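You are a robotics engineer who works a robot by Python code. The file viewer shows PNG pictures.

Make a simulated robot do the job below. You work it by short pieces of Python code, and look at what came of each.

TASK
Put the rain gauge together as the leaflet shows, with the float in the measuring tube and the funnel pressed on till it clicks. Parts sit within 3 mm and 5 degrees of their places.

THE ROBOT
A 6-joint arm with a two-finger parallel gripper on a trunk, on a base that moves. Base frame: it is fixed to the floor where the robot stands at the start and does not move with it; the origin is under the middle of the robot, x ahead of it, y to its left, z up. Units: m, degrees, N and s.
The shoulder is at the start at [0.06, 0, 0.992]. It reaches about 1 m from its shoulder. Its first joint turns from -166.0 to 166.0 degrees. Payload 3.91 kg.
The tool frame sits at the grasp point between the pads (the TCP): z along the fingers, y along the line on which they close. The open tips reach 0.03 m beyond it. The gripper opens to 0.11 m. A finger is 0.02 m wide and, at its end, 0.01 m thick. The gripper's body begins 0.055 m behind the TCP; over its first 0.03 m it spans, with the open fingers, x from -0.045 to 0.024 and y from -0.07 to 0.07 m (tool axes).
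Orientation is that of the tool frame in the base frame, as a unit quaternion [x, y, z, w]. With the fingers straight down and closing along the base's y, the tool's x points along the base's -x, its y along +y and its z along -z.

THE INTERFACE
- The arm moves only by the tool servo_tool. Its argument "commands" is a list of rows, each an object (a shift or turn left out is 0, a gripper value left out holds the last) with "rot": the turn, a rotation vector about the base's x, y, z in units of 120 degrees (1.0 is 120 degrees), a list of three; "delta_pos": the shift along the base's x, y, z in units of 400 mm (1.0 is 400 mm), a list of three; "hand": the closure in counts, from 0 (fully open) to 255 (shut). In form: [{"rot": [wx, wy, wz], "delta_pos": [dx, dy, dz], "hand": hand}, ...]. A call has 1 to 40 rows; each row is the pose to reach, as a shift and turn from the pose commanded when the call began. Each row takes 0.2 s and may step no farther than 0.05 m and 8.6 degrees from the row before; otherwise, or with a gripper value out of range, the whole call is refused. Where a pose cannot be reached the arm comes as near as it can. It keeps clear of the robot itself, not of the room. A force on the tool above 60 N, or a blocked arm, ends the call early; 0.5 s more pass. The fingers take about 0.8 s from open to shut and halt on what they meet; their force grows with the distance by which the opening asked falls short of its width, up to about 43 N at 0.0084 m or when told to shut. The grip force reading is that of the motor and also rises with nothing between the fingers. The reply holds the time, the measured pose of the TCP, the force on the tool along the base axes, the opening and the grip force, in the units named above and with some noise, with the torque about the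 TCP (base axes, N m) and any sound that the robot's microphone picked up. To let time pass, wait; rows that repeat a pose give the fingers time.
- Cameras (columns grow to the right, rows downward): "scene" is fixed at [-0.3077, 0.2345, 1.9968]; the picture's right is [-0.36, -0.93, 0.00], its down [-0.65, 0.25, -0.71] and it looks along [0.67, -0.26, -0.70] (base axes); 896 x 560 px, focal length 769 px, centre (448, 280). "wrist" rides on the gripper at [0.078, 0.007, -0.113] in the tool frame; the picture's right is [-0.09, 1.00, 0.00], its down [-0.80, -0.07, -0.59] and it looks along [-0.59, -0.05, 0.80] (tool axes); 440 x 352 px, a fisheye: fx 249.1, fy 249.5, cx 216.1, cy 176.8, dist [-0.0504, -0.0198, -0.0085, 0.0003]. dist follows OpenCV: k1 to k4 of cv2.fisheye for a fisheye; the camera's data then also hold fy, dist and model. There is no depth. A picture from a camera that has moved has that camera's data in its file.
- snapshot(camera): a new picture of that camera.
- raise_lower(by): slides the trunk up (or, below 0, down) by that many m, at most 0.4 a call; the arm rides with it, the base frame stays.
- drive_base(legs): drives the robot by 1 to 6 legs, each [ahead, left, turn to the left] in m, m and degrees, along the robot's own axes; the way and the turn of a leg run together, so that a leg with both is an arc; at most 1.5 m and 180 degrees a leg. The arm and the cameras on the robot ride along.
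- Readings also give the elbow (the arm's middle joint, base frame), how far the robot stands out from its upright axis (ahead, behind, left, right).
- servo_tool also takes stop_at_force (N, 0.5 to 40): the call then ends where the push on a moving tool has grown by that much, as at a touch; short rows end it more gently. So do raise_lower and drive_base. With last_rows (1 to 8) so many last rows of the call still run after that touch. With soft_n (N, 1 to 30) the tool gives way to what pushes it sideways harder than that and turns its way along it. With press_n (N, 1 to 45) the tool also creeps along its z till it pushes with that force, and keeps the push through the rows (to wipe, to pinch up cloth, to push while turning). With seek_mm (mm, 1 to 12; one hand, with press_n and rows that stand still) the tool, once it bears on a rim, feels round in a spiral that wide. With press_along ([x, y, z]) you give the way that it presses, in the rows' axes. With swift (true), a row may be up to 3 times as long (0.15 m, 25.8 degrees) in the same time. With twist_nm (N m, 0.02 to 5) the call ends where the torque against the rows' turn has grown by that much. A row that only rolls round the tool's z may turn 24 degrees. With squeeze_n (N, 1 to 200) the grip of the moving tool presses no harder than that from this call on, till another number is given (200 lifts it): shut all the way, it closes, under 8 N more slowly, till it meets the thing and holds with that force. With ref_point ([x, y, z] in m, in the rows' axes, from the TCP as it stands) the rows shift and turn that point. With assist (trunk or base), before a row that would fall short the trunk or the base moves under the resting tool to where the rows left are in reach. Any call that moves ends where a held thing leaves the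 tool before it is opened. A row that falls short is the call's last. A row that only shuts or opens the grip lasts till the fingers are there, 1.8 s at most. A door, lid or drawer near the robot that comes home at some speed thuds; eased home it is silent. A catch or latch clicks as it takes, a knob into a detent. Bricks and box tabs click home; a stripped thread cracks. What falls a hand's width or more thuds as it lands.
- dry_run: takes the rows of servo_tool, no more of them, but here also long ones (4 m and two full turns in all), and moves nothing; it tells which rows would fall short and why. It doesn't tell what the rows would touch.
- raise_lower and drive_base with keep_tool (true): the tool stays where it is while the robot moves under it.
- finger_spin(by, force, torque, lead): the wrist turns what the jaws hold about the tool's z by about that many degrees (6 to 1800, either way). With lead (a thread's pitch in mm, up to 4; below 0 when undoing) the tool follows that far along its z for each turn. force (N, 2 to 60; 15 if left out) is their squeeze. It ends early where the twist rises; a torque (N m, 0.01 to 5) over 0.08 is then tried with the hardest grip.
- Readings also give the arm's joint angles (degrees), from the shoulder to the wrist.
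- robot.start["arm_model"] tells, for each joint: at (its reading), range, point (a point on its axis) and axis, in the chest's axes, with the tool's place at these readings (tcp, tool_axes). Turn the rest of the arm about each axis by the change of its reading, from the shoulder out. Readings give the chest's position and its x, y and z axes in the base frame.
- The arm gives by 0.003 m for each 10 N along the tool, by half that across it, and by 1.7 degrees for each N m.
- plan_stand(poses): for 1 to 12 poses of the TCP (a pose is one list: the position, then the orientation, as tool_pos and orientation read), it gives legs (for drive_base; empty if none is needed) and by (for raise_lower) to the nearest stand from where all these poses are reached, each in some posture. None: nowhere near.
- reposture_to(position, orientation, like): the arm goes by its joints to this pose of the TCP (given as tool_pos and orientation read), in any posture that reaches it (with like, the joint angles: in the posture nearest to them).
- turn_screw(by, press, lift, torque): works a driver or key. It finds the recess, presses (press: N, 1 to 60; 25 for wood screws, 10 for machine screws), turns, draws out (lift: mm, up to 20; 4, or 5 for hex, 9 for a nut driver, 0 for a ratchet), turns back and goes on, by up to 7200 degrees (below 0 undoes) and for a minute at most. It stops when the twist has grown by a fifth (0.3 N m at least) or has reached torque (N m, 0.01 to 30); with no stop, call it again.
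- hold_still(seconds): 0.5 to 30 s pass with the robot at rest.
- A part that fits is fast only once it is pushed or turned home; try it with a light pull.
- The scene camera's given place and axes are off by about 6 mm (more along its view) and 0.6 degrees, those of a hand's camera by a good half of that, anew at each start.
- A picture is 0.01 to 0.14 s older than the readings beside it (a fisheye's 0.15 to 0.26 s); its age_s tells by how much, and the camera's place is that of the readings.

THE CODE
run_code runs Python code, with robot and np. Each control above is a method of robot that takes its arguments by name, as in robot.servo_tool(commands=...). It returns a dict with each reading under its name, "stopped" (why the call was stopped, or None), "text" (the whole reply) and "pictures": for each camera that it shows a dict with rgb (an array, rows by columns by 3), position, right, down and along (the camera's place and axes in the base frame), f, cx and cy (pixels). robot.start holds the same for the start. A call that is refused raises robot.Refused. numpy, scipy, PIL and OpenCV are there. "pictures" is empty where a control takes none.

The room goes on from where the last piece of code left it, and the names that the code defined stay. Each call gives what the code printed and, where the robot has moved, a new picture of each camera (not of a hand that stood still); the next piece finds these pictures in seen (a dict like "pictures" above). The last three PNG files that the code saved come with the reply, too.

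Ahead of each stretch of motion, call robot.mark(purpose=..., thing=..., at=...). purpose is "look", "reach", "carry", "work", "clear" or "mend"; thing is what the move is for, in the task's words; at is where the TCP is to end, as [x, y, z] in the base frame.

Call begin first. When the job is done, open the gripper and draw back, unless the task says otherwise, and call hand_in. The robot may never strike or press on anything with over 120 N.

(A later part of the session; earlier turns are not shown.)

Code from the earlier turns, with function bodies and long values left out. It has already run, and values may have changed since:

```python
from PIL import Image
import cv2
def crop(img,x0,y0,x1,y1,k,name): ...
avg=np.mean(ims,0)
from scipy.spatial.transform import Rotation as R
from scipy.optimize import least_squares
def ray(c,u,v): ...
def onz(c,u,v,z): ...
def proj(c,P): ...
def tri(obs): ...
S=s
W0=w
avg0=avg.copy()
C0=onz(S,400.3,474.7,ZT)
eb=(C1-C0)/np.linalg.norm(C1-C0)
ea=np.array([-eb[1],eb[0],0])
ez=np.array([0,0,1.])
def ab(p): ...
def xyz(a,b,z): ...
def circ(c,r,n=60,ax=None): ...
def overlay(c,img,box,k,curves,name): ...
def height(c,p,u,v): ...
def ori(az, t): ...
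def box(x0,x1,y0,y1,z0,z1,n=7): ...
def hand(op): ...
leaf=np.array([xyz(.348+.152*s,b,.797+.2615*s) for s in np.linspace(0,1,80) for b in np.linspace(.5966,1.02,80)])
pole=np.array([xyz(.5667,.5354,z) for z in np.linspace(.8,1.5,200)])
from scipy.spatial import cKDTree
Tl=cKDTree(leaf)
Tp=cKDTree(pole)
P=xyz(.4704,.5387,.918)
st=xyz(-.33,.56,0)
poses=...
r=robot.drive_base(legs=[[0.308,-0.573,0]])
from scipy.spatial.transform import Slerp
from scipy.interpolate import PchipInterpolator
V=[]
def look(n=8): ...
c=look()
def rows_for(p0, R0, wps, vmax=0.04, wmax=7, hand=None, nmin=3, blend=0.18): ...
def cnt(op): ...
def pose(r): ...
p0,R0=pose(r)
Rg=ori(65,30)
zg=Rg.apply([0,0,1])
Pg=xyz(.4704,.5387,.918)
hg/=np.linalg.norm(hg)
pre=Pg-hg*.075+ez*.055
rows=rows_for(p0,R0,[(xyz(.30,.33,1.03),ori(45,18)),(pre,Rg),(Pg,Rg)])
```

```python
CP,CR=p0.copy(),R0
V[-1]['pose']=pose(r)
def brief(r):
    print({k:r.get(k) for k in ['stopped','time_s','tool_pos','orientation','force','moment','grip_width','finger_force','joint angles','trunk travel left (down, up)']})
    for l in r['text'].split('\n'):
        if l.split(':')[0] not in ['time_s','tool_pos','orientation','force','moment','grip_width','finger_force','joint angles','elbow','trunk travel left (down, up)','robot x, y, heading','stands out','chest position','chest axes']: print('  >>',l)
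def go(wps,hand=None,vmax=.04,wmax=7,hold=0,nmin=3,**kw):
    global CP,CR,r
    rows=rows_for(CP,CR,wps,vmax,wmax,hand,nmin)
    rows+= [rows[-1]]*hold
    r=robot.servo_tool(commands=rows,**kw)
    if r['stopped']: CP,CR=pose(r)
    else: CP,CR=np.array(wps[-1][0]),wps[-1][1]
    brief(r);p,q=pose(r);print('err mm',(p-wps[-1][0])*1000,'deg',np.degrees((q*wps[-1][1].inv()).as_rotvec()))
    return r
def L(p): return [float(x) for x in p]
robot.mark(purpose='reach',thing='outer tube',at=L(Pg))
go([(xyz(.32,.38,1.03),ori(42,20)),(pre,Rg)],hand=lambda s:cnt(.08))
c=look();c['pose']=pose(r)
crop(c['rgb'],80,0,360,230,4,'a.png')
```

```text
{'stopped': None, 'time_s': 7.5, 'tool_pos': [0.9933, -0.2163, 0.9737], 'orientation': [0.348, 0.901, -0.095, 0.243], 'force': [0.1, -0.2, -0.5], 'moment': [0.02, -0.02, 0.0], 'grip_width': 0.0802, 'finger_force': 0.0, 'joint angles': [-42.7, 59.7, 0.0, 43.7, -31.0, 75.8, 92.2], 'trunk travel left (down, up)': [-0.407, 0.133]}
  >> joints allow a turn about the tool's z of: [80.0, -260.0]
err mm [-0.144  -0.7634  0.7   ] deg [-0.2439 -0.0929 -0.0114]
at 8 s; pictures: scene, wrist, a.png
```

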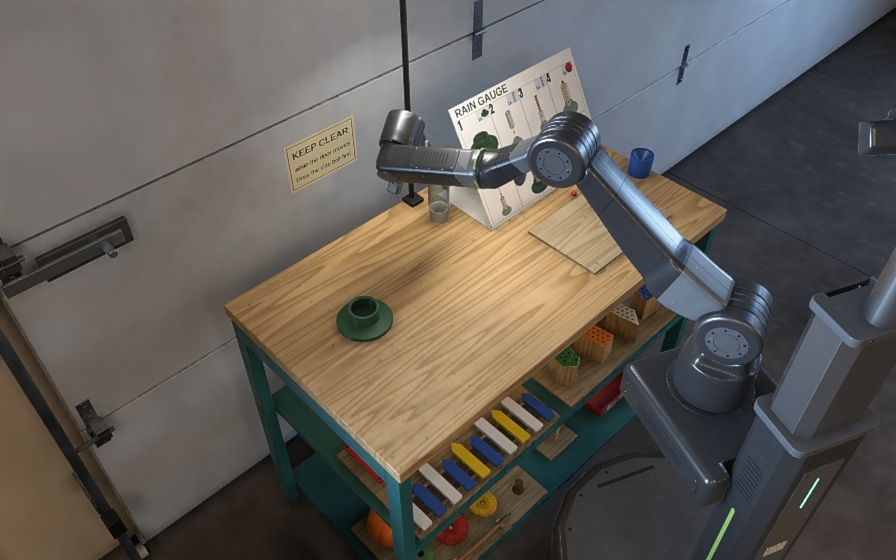

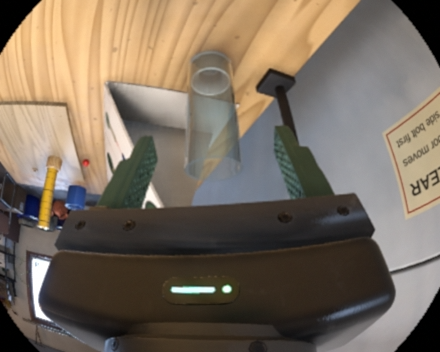

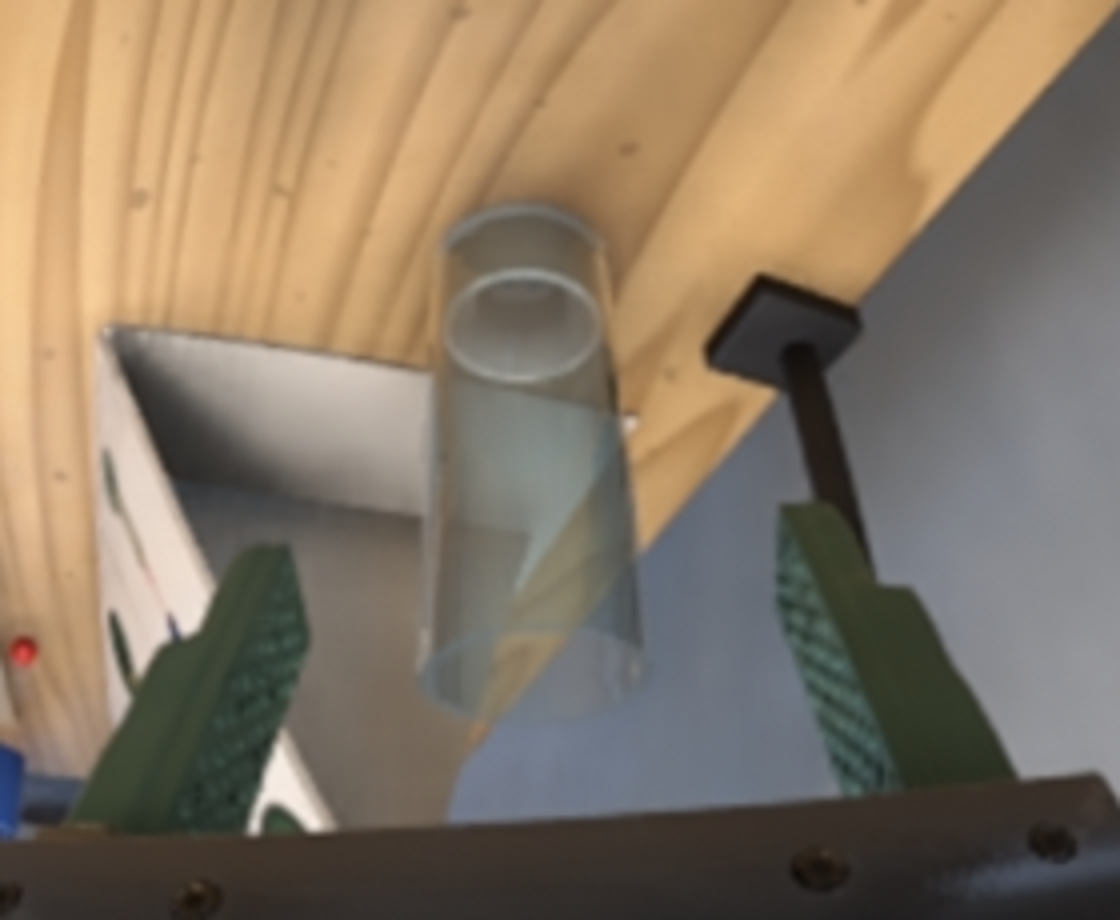

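```python
from scipy import ndimage as ndi
S=dict(S);S['rgb']=avg0
def orth(M):
    U,_,Vt=np.linalg.svd(M);return U@Vt
def corr(c,x):
    M=orth(np.stack([c['right'],c['down'],c['along']],1))
    d=dict(c);d['position']=c['position']+M@x[:3]
    M=M@R.from_rotvec(x[3:6]).as_matrix();d['right'],d['down'],d['along']=M.T
    return d
XS=np.zeros(6);XW=np.zeros(6);ZT=.797
RES=.001
ga,gb=np.meshgrid(np.arange(0,.6,RES),np.arange(0,1.07,RES),indexing='ij')
def ortho(c,z):
    P=C0+ga[...,None]*ea+gb[...,None]*eb;P[...,2]=z
    q=proj(c,P.reshape(-1,3)).reshape(ga.shape+(2,)).astype(np.float32)
    im=cv2.remap(np.asarray(c['rgb']).astype(np.float32),q[...,0],q[...,1],cv2.INTER_CUBIC)
    return im,q
o=[ortho(c,ZT)[0] for c in [S,V[0],V[1]]]
Image.fromarray(np.clip(np.vstack([x[::-1] for x in o]),0,255).astype(np.uint8)).save('b.png')
overlay(V[1],V[1]['rgb'],(130,30,310,200),6,[circ(xyz(.4704,.5387,z),.025) for z in [.797,.939]],'a.png')
```

```text
at 8 s; pictures: b.png, a.png
```

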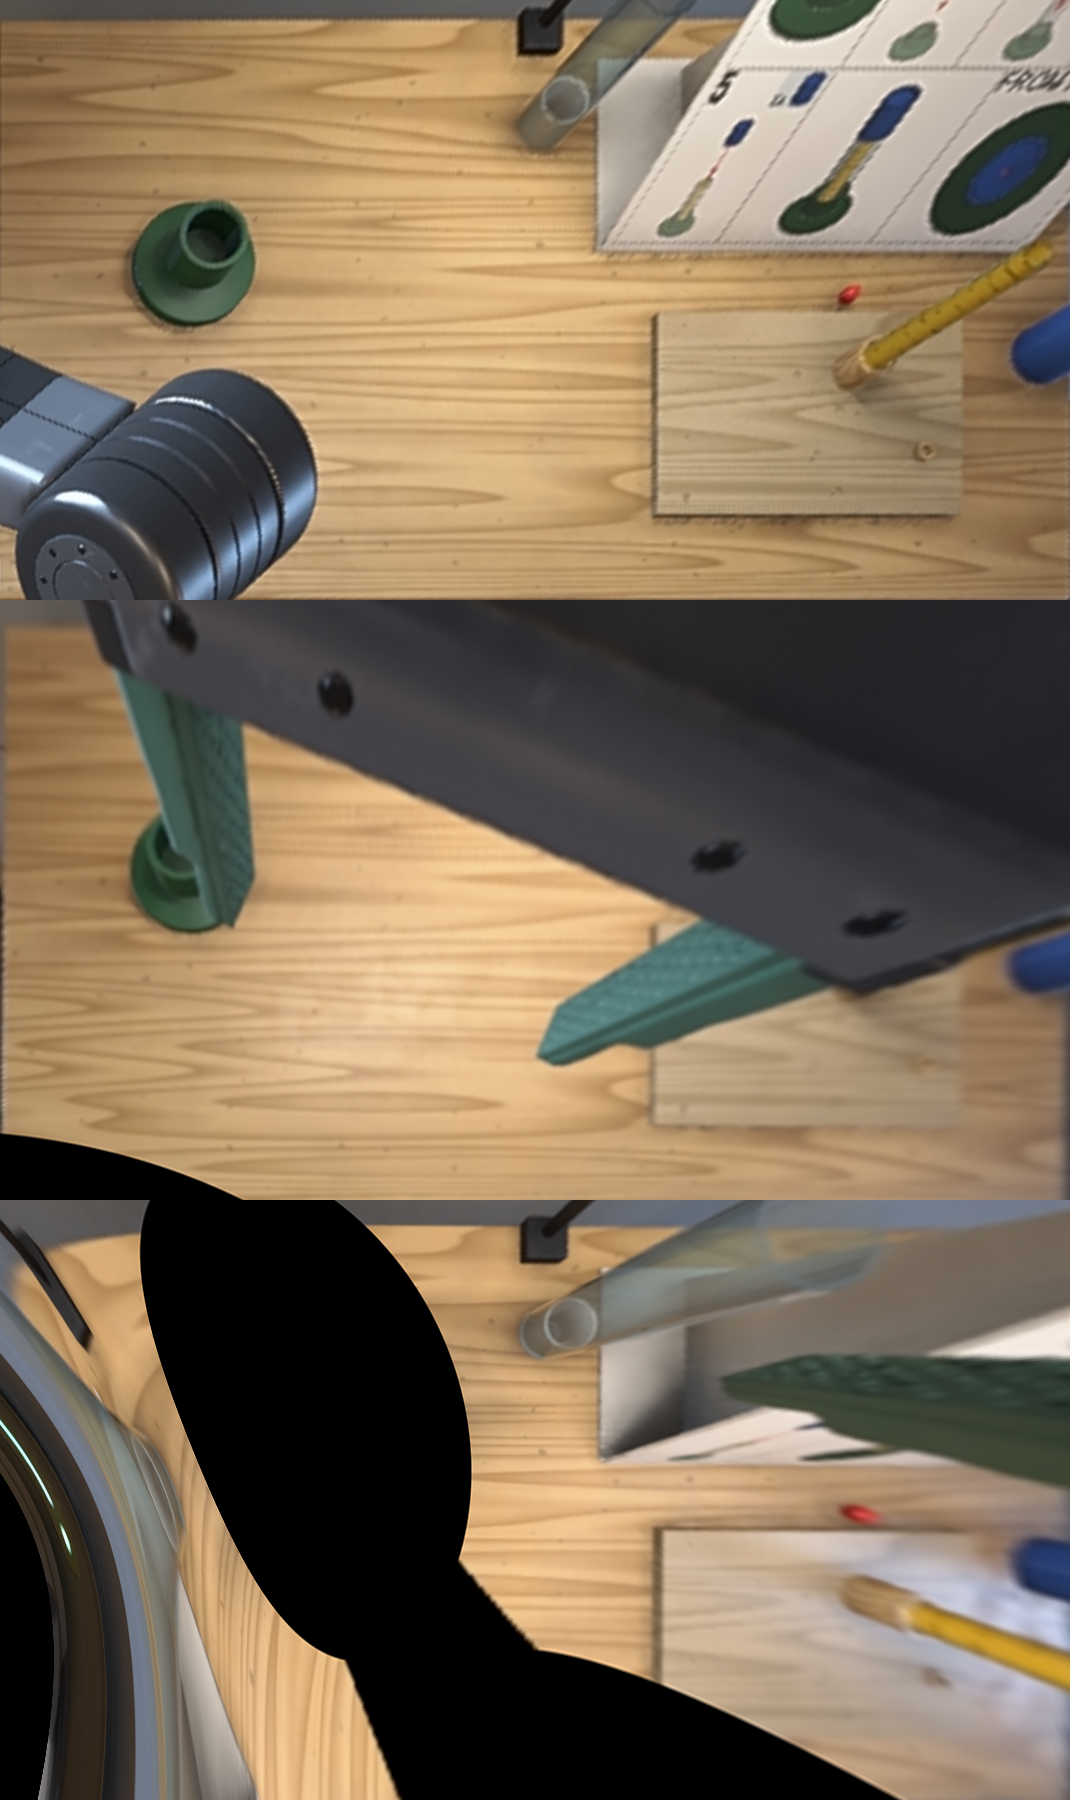

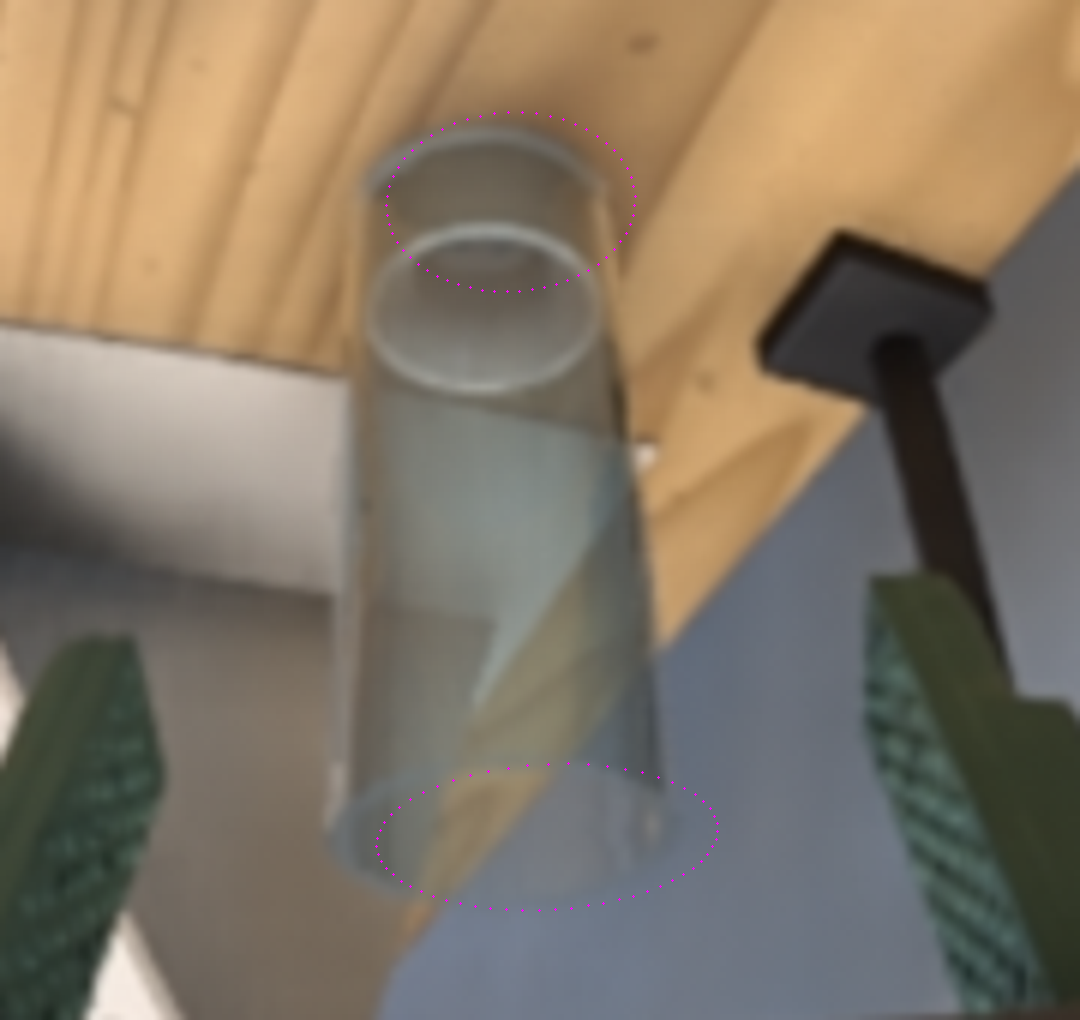

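```python
clean=avg0.copy();clean[300:,:]=V[0]['scene'][300:,:]*(avg0[270:300,400:520].mean((0,1))/V[0]['scene'][270:300,400:520].mean((0,1)))
S['rgb']=clean
def feat(c,z,sig=1.5):
    im,q=ortho(c,z)
    P=C0+ga[...,None]*ea+gb[...,None]*eb;P[...,2]=z
    d=P-c['position'];d/=np.linalg.norm(d,axis=2,keepdims=True)
    H,Wd=c['rgb'].shape[:2]
    ok=(q[...,0]>2)&(q[...,0]<Wd-3)&(q[...,1]>2)&(q[...,1]<H-3)&(d@c['along']>.55)&(d[...,2]<-.4)
    Rr,G,B=im[...,0],im[...,1],im[...,2]
    ok&=(Rr>70)&(Rr>G*1.13)&(G>B*1.15)&(B>G*.4)&(Rr<G*1.7)
    ok&=~((ga>.07)&(ga<.30)&(gb>.64)&(gb<.975))&(ga>.008)&(ga<.565)&(gb>.008)&(gb<1.055)
    ok&=~((ga>.43)&(gb>.505))&~((ga>.335)&(gb>.59))
    ok=ndi.binary_erosion(ndi.binary_closing(ok,iterations=2),iterations=4)
    g=np.log(np.maximum(G,5));m=ok.astype(np.float32)
    f=lambda s:ndi.gaussian_filter(g*m,s)/np.maximum(ndi.gaussian_filter(m,s),1e-3)
    return ((f(sig)-f(6))*m).astype(np.float32),ok
def match(c1,c2,z,sr=14,h=20,wd=26,F=None):
    f1,m1=F[0] if F else feat(c1,z);f2,m2=F[1] if F else feat(c2,z);out=[]
    for i in range(h+sr,600-h-sr,18):
        for j in range(wd+sr,1070-wd-sr,24):
            if m1[i-h:i+h+1,j-wd:j+wd+1].mean()<.97 or m2[i-h:i+h+1,j-wd:j+wd+1].mean()<.97: continue
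            N=cv2.matchTemplate(f2[i-h-sr:i+h+sr+1,j-wd-sr:j+wd+sr+1],f1[i-h:i+h+1,j-wd:j+wd+1],cv2.TM_CCOEFF_NORMED)
            y,x=np.unravel_index(N.argmax(),N.shape)
            if N[y,x]<.75 or min(x,y)<1 or max(x,y)>2*sr-1: continue
            g=np.array([N[y+1,x]-N[y-1,x],N[y,x+1]-N[y,x-1]])/2
            xy=(N[y+1,x+1]+N[y-1,x-1]-N[y+1,x-1]-N[y-1,x+1])/4
            Hh=-np.array([[N[y+1,x]+N[y-1,x]-2*N[y,x],xy],[xy,N[y,x+1]+N[y,x-1]-2*N[y,x]]])
            ev,U=np.linalg.eigh(Hh)
            if ev[0]<=1e-4: continue
            dd=np.linalg.solve(Hh,g)
            if abs(dd).max()>1.5: continue
            dd+=[y-sr,x-sr]
            sg=np.sqrt(.3**2+.15*(1-N[y,x])/ev)
            Wt=np.diag(1000/sg)@U.T
            out.append((proj(c1,xyz(i*RES,j*RES,z))[0],proj(c2,xyz((i+dd[0])*RES,(j+dd[1])*RES,z))[0],Wt))
    return out
def camray(c,uv):
    uv=np.atleast_2d(np.array(uv,float))
    if c.get('model')=='fisheye':
        K=np.array([[c['f'],0,c['cx']],[0,c['fy'],c['cy']],[0,0,1.]])
        p=cv2.fisheye.undistortPoints(uv[None],K,np.array(c['dist'],float))[0]
    else: p=(uv-[c['cx'],c['cy']])/c['f']
    return np.c_[p,np.ones(len(p))]
def hit(c,d,z):
    D=d@np.stack([c['right'],c['down'],c['along']]);return c['position']+D*((z-c['position'][2])/D[:,2])[:,None]
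XV={};M={}
def cam(i,xs=None,xw=None,xv=None):
    xs=XS if xs is None else xs;xw=XW if xw is None else xw;xv=XV if xv is None else xv
    if i=='S': return corr(S,xs)
    return corr(V[i],xw+xv.get(i,np.zeros(6)))
def addpair(i,j,sr=14):
    m=match(cam(i),cam(j),ZT,sr)
    if len(m)>=3: M[(i,j)]=(camray(cam(i),[x[0] for x in m]),camray(cam(j),[x[1] for x in m]),np.array([x[2] for x in m]))
    print((i,j),len(m),end='; ')
EXTRA=[]
def ba():
    global XS,XW,ZT,XV
    ids=list(range(len(V)))
    def un(x): return x[:6],x[6:12],x[12],{i:x[13+6*i:19+6*i] for i in ids}
    def f(x,rep=False):
        xs,xw,z,xv=un(x);cs={i:cam(i,xs,xw,xv) for i in ids+['S']}
        res=[xs/np.r_[.005,.005,.009,[np.radians(.45)]*3],xw/np.r_[.0025,.0025,.004,[np.radians(.3)]*3]]+[xv[i]/np.r_[[.0004]*3,[np.radians(.1)]*3] for i in ids]
        for (i,j),(d1,d2,Wt) in M.items():
            e=(hit(cs[i],d1,z)-hit(cs[j],d2,z))@np.stack([ea,eb],1)
            e=np.einsum('nij,nj->ni',Wt,e).ravel()
            if rep: print((i,j),round(np.median(abs(e)),2),end='; ')
            res.append(.5*np.sign(e)*np.sqrt(4*np.log1p(e**2/4)))
        for g in EXTRA: res.append(g(cs,z,xw))
        return np.concatenate(res)
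    x0=np.r_[XS,XW,ZT,np.concatenate([XV.get(i,np.zeros(6)) for i in ids])]
    so=least_squares(f,x0,x_scale=.001);f(so.x,True)
    XS,XW,ZT,XV=un(so.x);sd=np.sqrt(np.diag(np.linalg.inv(so.jac.T@so.jac)))
    k=np.r_[[1000]*3,[57.3]*3]
    print('\nXS',XS*k,sd[:6]*k,'\nXW',XW*k,sd[6:12]*k,'\nZT',ZT,sd[12])
    for i in ids: print(i,(XV[i]*k).round(2))
addpair('S',0);addpair('S',1);ba()
addpair('S',0,6);addpair('S',1,6);addpair(0,1,6);ba()
crop(V[0]['rgb'],70,110,370,220,4,'a.png')
im=Image.new('RGB',(1200,1200))
for k,(i,bx) in enumerate([(0,(90,125,150,185)),(0,(280,115,340,175)),(1,(110,125,170,185)),(1,(260,115,320,175))]):
    im.paste(Image.fromarray(np.clip(V[i]['rgb']*(1.0 if i==0 else 1.5),0,255).astype(np.uint8)).crop(bx).resize((600,600),Image.BICUBIC),((k%2)*600,(k//2)*600))
im.save('b.png')
for i,op in [(0,.11),(1,.0802)]:
    p,q=V[i]['pose']
    print(i,proj(cam(i),q.apply([[x,y*op/2,.03] for y in (-1,1) for x in (.01,-.01)])+p))
    print(q.inv().apply(V[i]['position']-p))
```

```text
('S', 0) 367; ('S', 1) 29; ('S', 0) 0.25; ('S', 1) 0.29; 
XS [ 6.7681  0.0761  2.8635 -0.0707 -0.0459  0.0769] [3.1439 3.0722 6.3291 0.0883 0.1016 0.1255] 
XW [-0.2397  0.751  -3.8924  0.0707  0.0688 -0.2098] [1.8607 2.0551 2.1444 0.1233 0.1217 0.1436] 
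ZT 0.8001902589079933 0.0030291163978623374
0 [ 0.23  0.32 -0.21 -0.04  0.03 -0.02]
1 [-0.24 -0.3   0.17  0.05 -0.02 -0.  ]
('S', 0) 373; ('S', 1) 43; (0, 1) 17; ('S', 0) 0.2; ('S', 1) 0.21; (0, 1) 0.19; 
XS [ 6.3115 -0.0787  2.1564 -0.0777 -0.0248  0.126 ] [3.1065 2.9546 6.2677 0.0808 0.0994 0.122 ] 
XW [-0.2862  0.6549 -3.7303  0.0523  0.0663 -0.1711] [1.8566 2.051  2.1183 0.12   0.12   0.1381] 
ZT 0.799684631813716 0.0029763197062872655
0 [ 0.21  0.29 -0.19 -0.04  0.   -0.  ]
1 [-0.22 -0.27  0.15  0.05  0.   -0.02]
0 [[136.0345 138.2567]
 [142.6448 162.6197]
 [298.8915 126.4772]
 [296.6011 152.0932]]
[ 0.0784  0.0058 -0.1115]
1 [[154.5047 136.9441]
 [160.3091 161.8957]
 [275.3209 127.8673]
 [274.3238 153.8903]]
[ 0.0781  0.0078 -0.1123]
at 8 s; pictures: a.png, b.png
```

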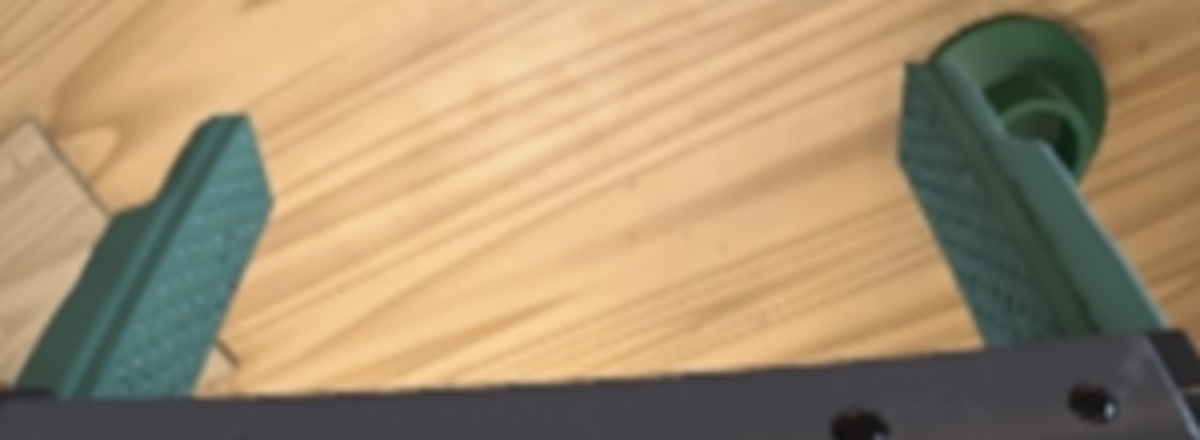

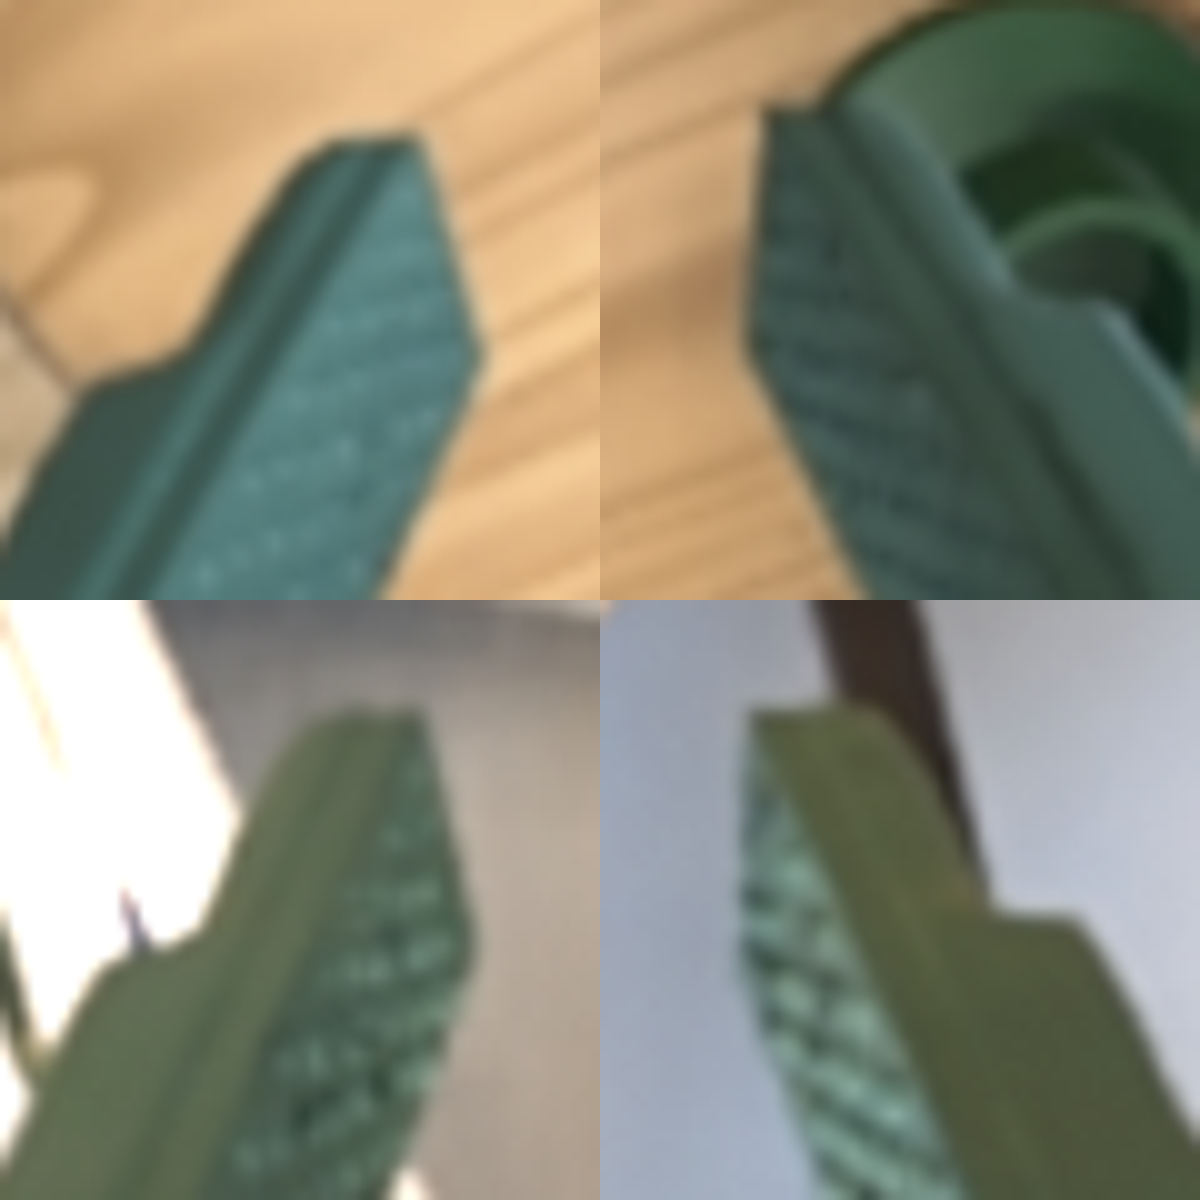

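```python
Ms=[];ps=[]
for c,(p,q) in [(W0,pose(robot.start))]+[(v,v['pose']) for v in V]:
    Ms.append(q.inv().as_matrix()@np.stack([c['right'],c['down'],c['along']],1));ps.append(q.inv().apply(c['position']-p))
MT=orth(np.mean(Ms,0));print(MT.T,np.array(ps))
WT=dict(W0);WT['position']=np.array([.0782,.0068,-.1127]);WT['right'],WT['down'],WT['along']=MT.T
FP=np.array([[x,y*op/2,.03] for op in (.11,.0802) for y in (-1,1) for x in (.01,-.01)])
FU=np.array([(131.5,137.7),(138.1,160.6),(295.7,124.7),(293.9,149.5),(152.0,135.0),(157.3,159.8),(274.2,125.5),(273.4,151.3)])
EXTRA=[lambda cs,z,xw:(proj(corr(WT,xw),FP)-FU).ravel()/1.0]
ba();print(proj(corr(WT,XW),FP)-FU)
def px(X,Y,box,k): return (box[0]+X/k-.5,box[1]+Y/k-.5)
c1=cam(1);cs=cam('S')
print(tri([(c1,*px(485,310,(130,30),6)),(cs,*px(392,674,(400,140),10))]))
print(tri([(c1,*px(503,838,(130,30),6)),(cs,*px(385,300,(400,140),10))]))
print(onz(c1,*px(485,125,(130,30),6),ZT)+hg*.025)
pc=onz(c1,*px(485,125,(130,30),6),ZT)+hg*.025
cur=[circ(pc+ez*h,rr) for h,rr in [(0,.025),(.034,.0205),(.14,.025)]]
overlay(c1,c1['rgb'],(170,40,260,190),8,cur,'a.png')
overlay(cs,cs['rgb'],(415,155,465,230),14,cur,'b.png')
```

```text
[[-0.0874  0.9962  0.0005]
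 [-0.8015 -0.07   -0.5939]
 [-0.5916 -0.0523  0.8046]] [[ 0.0791  0.0064 -0.111 ]
 [ 0.0784  0.0058 -0.1115]
 [ 0.0781  0.0078 -0.1123]]
('S', 0) 0.22; ('S', 1) 0.18; (0, 1) 0.23; 
XS [ 1.7889  0.8034  3.6742 -0.0221  0.0721  0.2411] [2.3579 2.1829 3.246  0.077  0.0819 0.1009] 
XW [ 1.8172  1.2104 -1.9464  0.0366 -0.0038 -0.0526] [0.4082 0.4248 0.7682 0.1182 0.1083 0.1141] 
ZT 0.7987755257699786 0.0011306849254044814
0 [ 0.01  0.46 -0.23 -0.09 -0.02 -0.01]
1 [-0.18 -0.47  0.02  0.11 -0.02  0.  ]
[[ 0.445  -0.48  ]
 [ 0.7262  1.0583]
 [-0.2135 -0.4105]
 [-0.3739  0.7628]
 [ 0.2393 -0.2848]
 [ 0.9407  0.0652]
 [-0.3613 -0.4458]
 [-0.3712  0.0927]]
(array([ 1.0458, -0.2695,  0.8273]), [array([-0.0573,  0.3632]), array([-0.0833,  0.1608])])
(array([ 1.0451, -0.2691,  0.9382]), [array([0.1226, 0.179 ]), array([0.028 , 0.0798])])
[ 1.048  -0.2673  0.7988]
at 8 s; pictures: a.png, b.png
```

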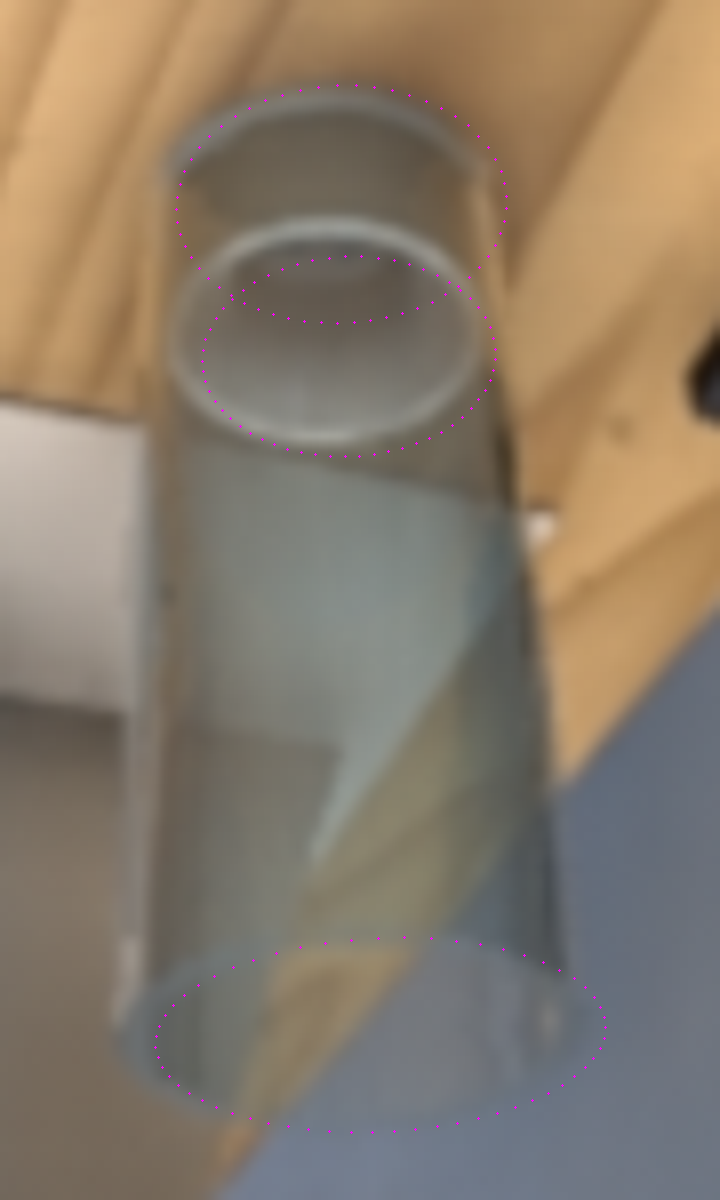

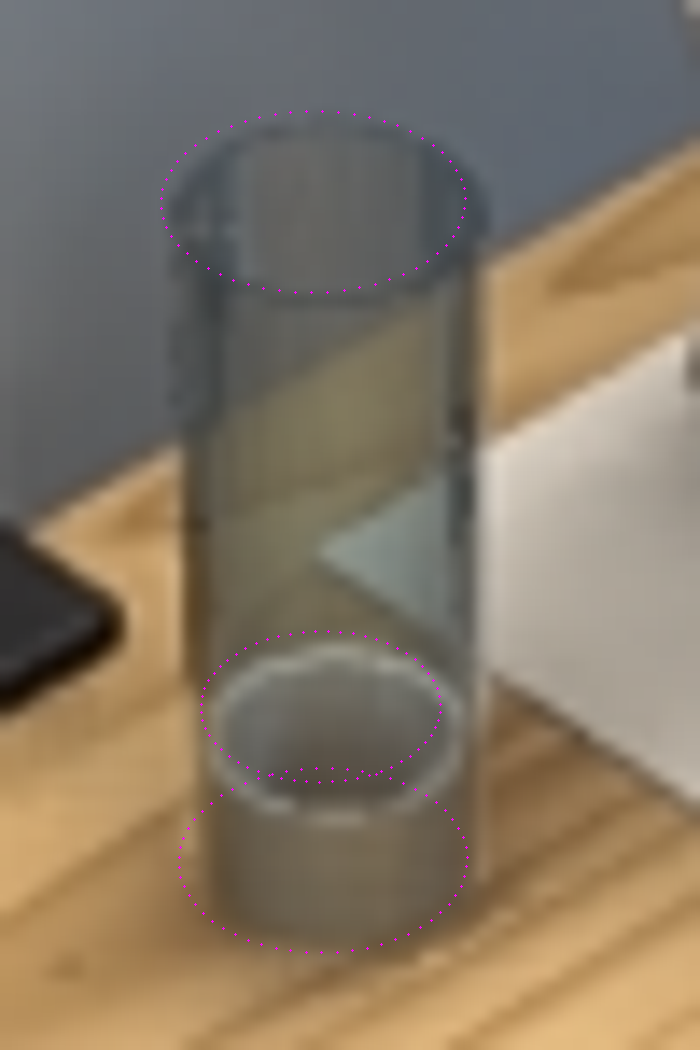

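```python
Pg=np.array([1.0455,-.2690,.9165])
robot.mark(purpose='reach',thing='outer tube',at=L(Pg))
go([(Pg,Rg)],vmax=.025)
c=look();c['pose']=pose(r)
addpair('S',2,8);addpair(1,2,8);ba()
c2=cam(2);pc=np.array([1.0455,-.2693,ZT])
cur=[circ(pc+ez*h,rr) for h,rr in [(0,.026),(.029,.0215),(.14,.026)]]
overlay(c2,c2['rgb'],(130,0,310,220),5,cur,'a.png')
```

```text
{'stopped': None, 'time_s': 9.3, 'tool_pos': [1.0449, -0.27, 0.9172], 'orientation': [0.347, 0.901, -0.095, 0.241], 'force': [-0.6, -0.3, 0.2], 'moment': [-0.01, 0.05, 0.02], 'grip_width': 0.0802, 'finger_force': 0.0, 'joint angles': [-36.6, 64.6, 0.0, 43.4, -31.9, 68.9, 89.5], 'trunk travel left (down, up)': [-0.407, 0.133]}
  >> joints allow a turn about the tool's z of: [80.0, -260.0]
err mm [-0.6 -1.   0.7] deg [-0.1919  0.1243  0.0705]
('S', 2) 2; (1, 2) 2; ('S', 0) 0.22; ('S', 1) 0.18; (0, 1) 0.23; 
XS [ 1.7889  0.8034  3.6742 -0.0221  0.0721  0.2411] [2.3579 2.1829 3.246  0.077  0.0819 0.1009] 
XW [ 1.8172  1.2104 -1.9464  0.0366 -0.0038 -0.0526] [0.4082 0.4248 0.7682 0.1182 0.1083 0.1141] 
ZT 0.7987755019167264 0.0011306900138233825
0 [ 0.01  0.46 -0.23 -0.09 -0.02 -0.01]
1 [-0.18 -0.47  0.02  0.11 -0.02  0.  ]
2 [-0.  0.  0.  0. -0.  0.]
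at 9 s; pictures: scene, wrist, a.png
```

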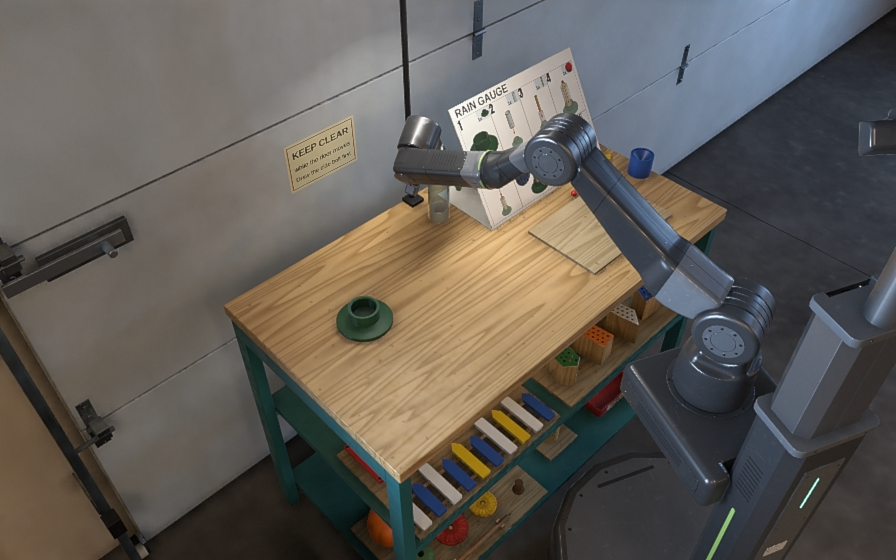

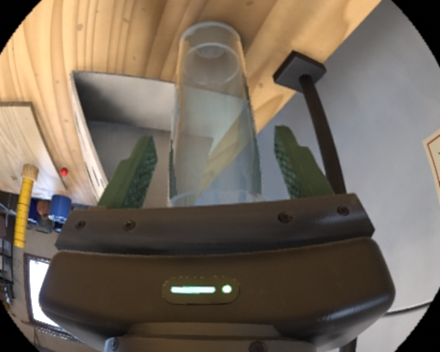

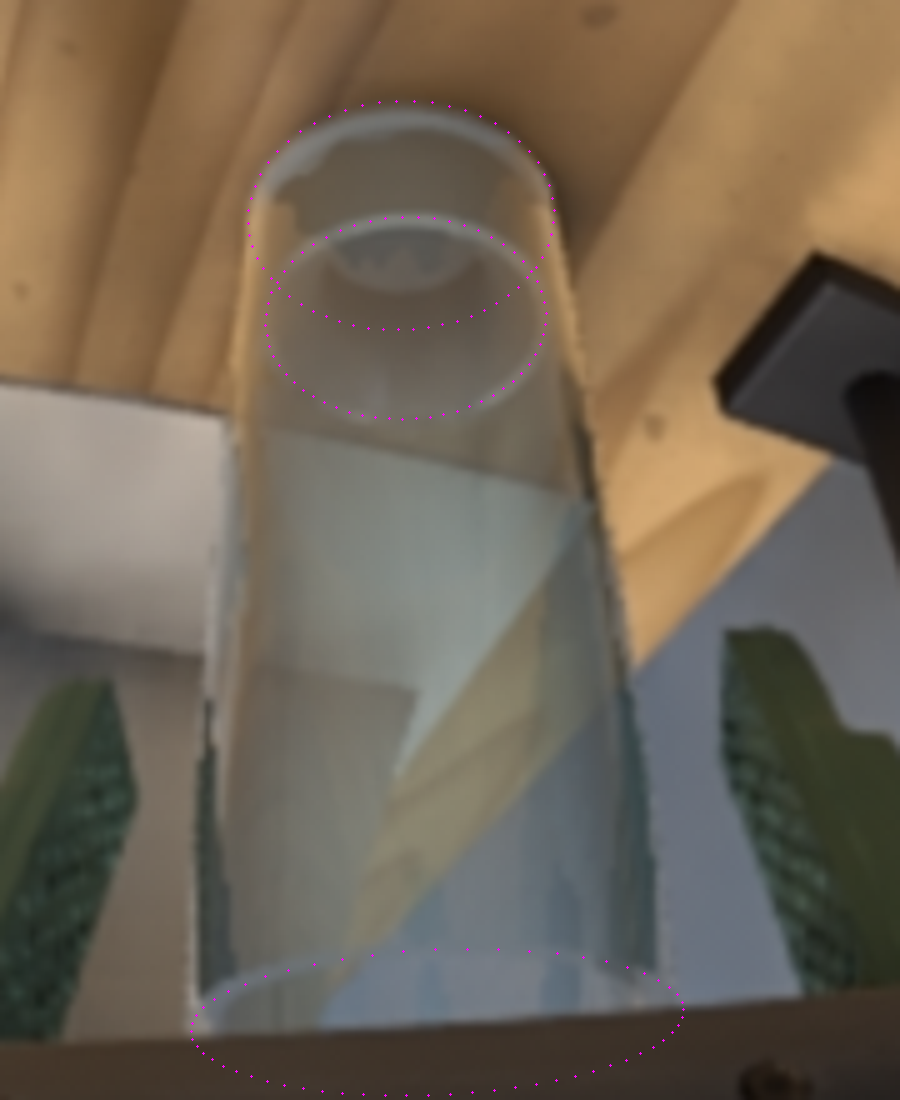

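```python
r=robot.servo_tool(commands=[{'hand':255}],squeeze_n=25);brief(r)
c=look();c['pose']=pose(r)
c3=cam(3);overlay(c3,c3['rgb'],(130,0,310,220),5,cur,'a.png')
cs=cam('S');c0=cam(0)
pb=onz(cs,*px(224,849,(320,150),5),ZT+.006);print(pb,height(cs,pb,*px(218,787,(320,150),5)))
pb[2]=ZT
bc=lambda pb:[circ(pb+ez*h,rr,90) for h,rr in [(0,.06),(.006,.06),(.043,.033),(.043,.0265)]]
overlay(cs,avg0,(330,288,400,348),14,bc(pb),'b.png')
overlay(c0,c0['rgb'],(290,105,360,165),14,bc(pb),'c.png')
```

```text
{'stopped': None, 'time_s': 10.9, 'tool_pos': [1.0453, -0.2699, 0.9177], 'orientation': [0.348, 0.902, -0.094, 0.24], 'force': [-0.9, 0.4, 0.1], 'moment': [0.02, -0.01, 0.02], 'grip_width': 0.0517, 'finger_force': 25.1, 'joint angles': [-36.5, 64.6, 0.0, 43.1, -31.6, 69.1, 89.2], 'trunk travel left (down, up)': [-0.407, 0.133]}
  >> mean force: [-0.03, 0.04, 0.08]
  >> joints allow a turn about the tool's z of: [80.0, -260.0]
[ 0.7803 -0.0011  0.8048] [ 0.7802 -0.0016  0.8424]
at 11 s; pictures: scene, wrist, a.png, b.png, c.png
```

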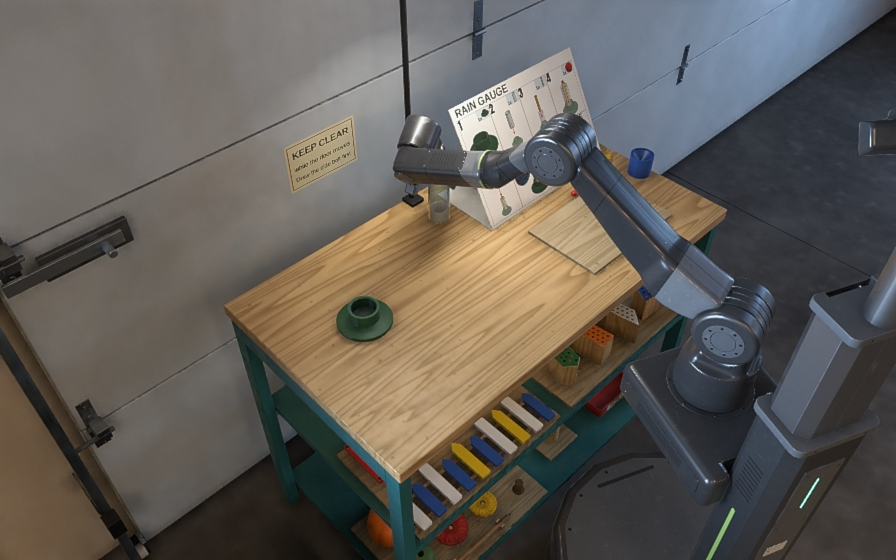

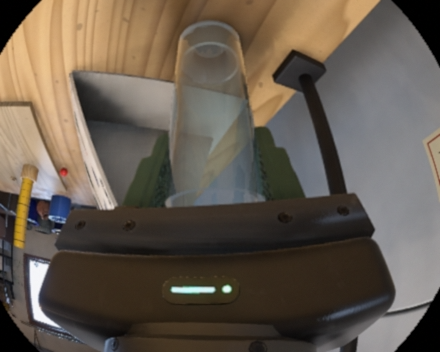

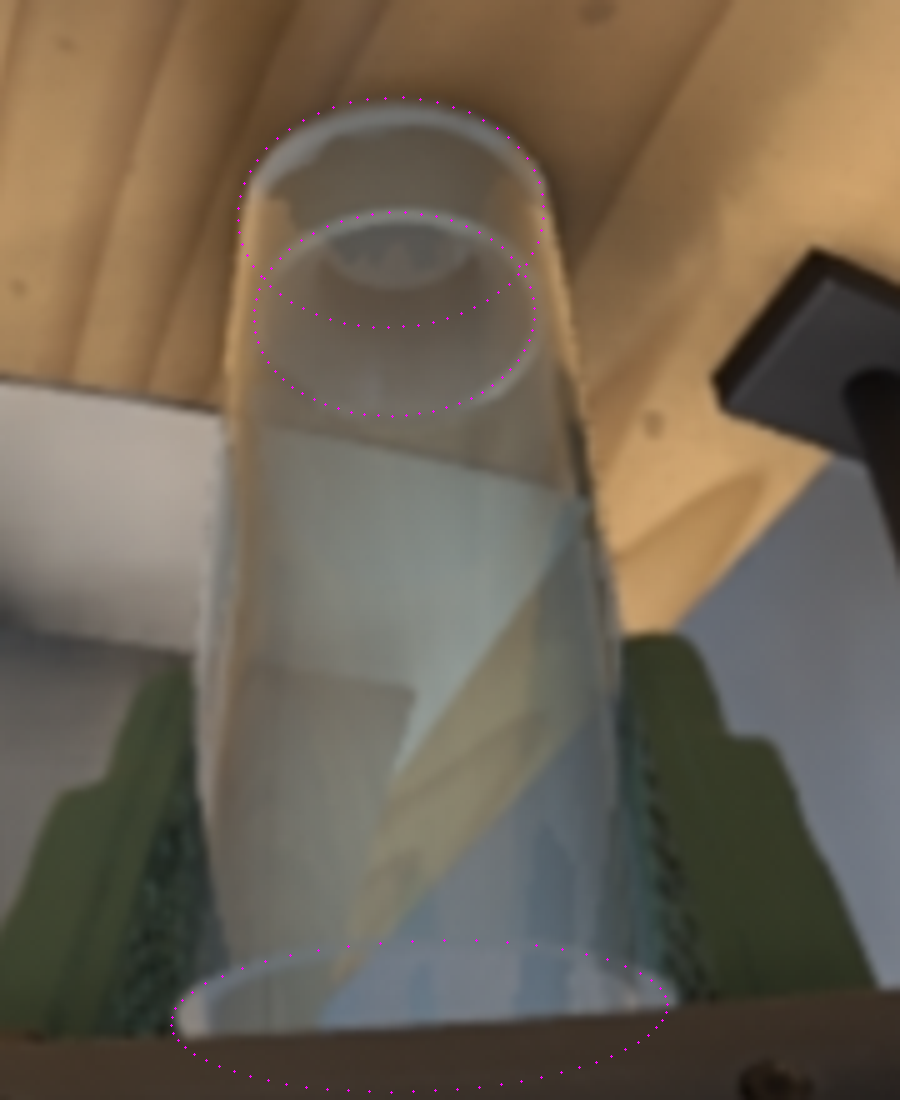

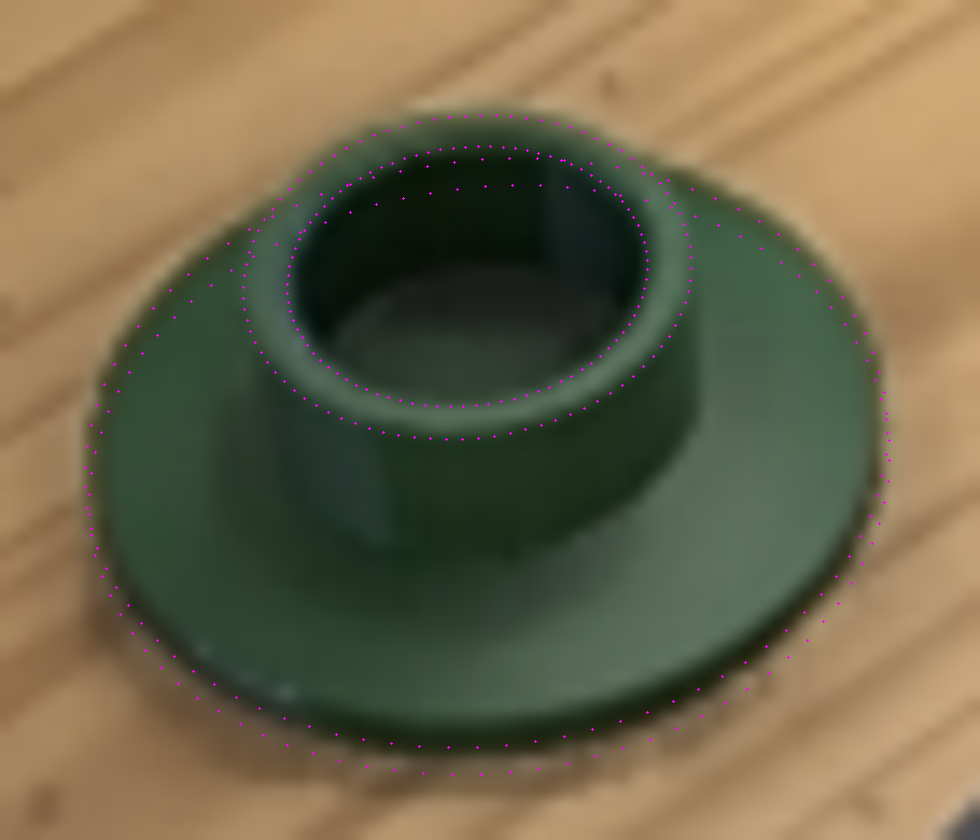

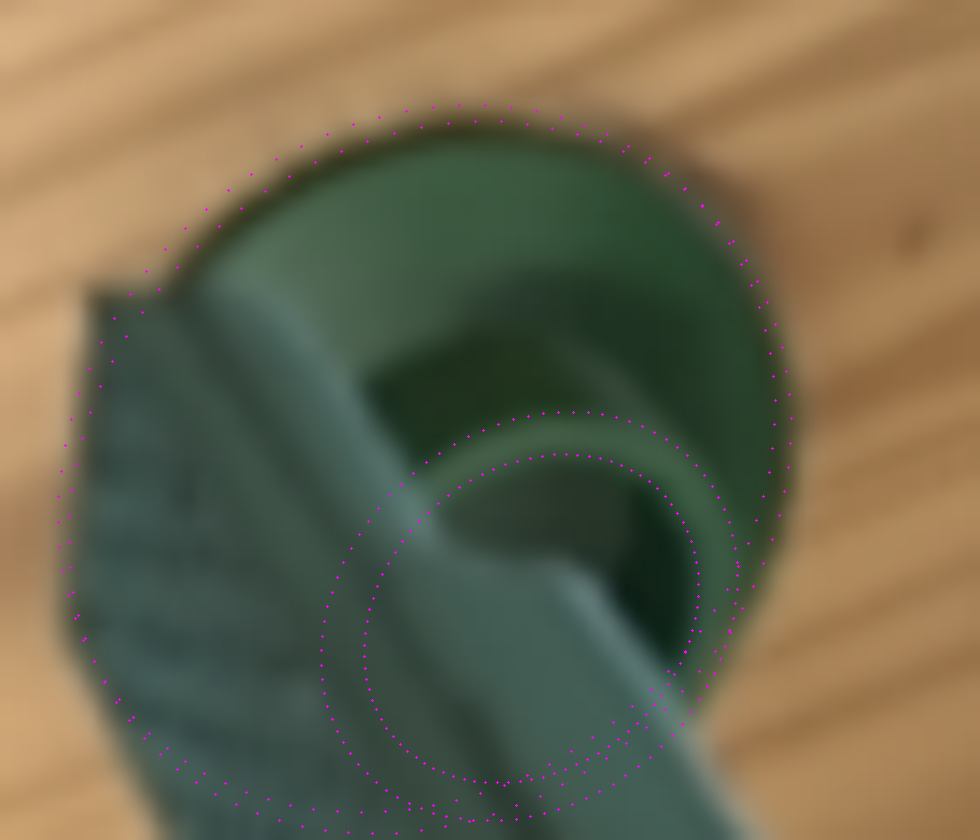

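```python
Rb=ori(-20,30);Ph=np.array([.782,-.001,.974])
wps=[(Pg-hg*.035+ez*.035,Rg),(xyz(.40,.38,.992),ori(35,30)),(Ph,Rb)]
print(robot.dry_run(commands=rows_for(CP,CR,wps))['text'])
robot.mark(purpose='carry',thing='outer tube',at=[.782,-.001,.923])
go(wps,hold=2)
c=look();c['pose']=pose(r)
addpair('S',4,8);addpair(0,4,8);ba()
c4=cam(4);cs=cam('S')
crop(c4['rgb'],130,0,310,220,5,'a.png')
crop(c4['scene'],330,250,400,348,11,'b.png')
```

```text
every row is in reach
{'stopped': None, 'time_s': 14.8, 'tool_pos': [0.7813, -0.0029, 0.9746], 'orientation': [-0.351, 0.9, 0.094, 0.239], 'force': [0.4, 0.0, -0.9], 'moment': [-0.04, 0.02, 0.02], 'grip_width': 0.0516, 'finger_force': 25.7, 'joint angles': [-62.2, 47.2, 0.0, 65.1, -14.6, 40.1, 28.2], 'trunk travel left (down, up)': [-0.407, 0.133]}
  >> mean force: [0.19, 0.33, -0.87]
  >> joints allow a turn about the tool's z of: [140.0, -200.0]
err mm [-0.7 -1.9  0.6] deg [-0.0921  0.2201 -0.1095]
('S', 4) 85; (0, 4) 27; ('S', 0) 0.24; ('S', 1) 0.17; (0, 1) 0.26; ('S', 4) 0.25; (0, 4) 0.21; 
XS [ 1.2435 -0.9759 -0.8215 -0.0873  0.0631  0.2501] [2.1314 1.9167 2.6612 0.0649 0.074  0.0723] 
XW [ 2.0775  1.3485 -3.4888  0.0364 -0.0301 -0.0821] [0.3532 0.364  0.5918 0.0892 0.0943 0.0825] 
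ZT 0.7992490348071637 0.0008831007356557129
0 [ 0.4   0.51 -0.19 -0.07  0.02  0.06]
1 [ 0.02 -0.43  0.1   0.09  0.02  0.03]
2 [-0.  0.  0. -0.  0.  0.]
3 [ 0. -0. -0. -0. -0.  0.]
4 [-0.18 -0.23 -0.46  0.04 -0.02 -0.09]
at 15 s; pictures: scene, wrist, a.png, b.png
```

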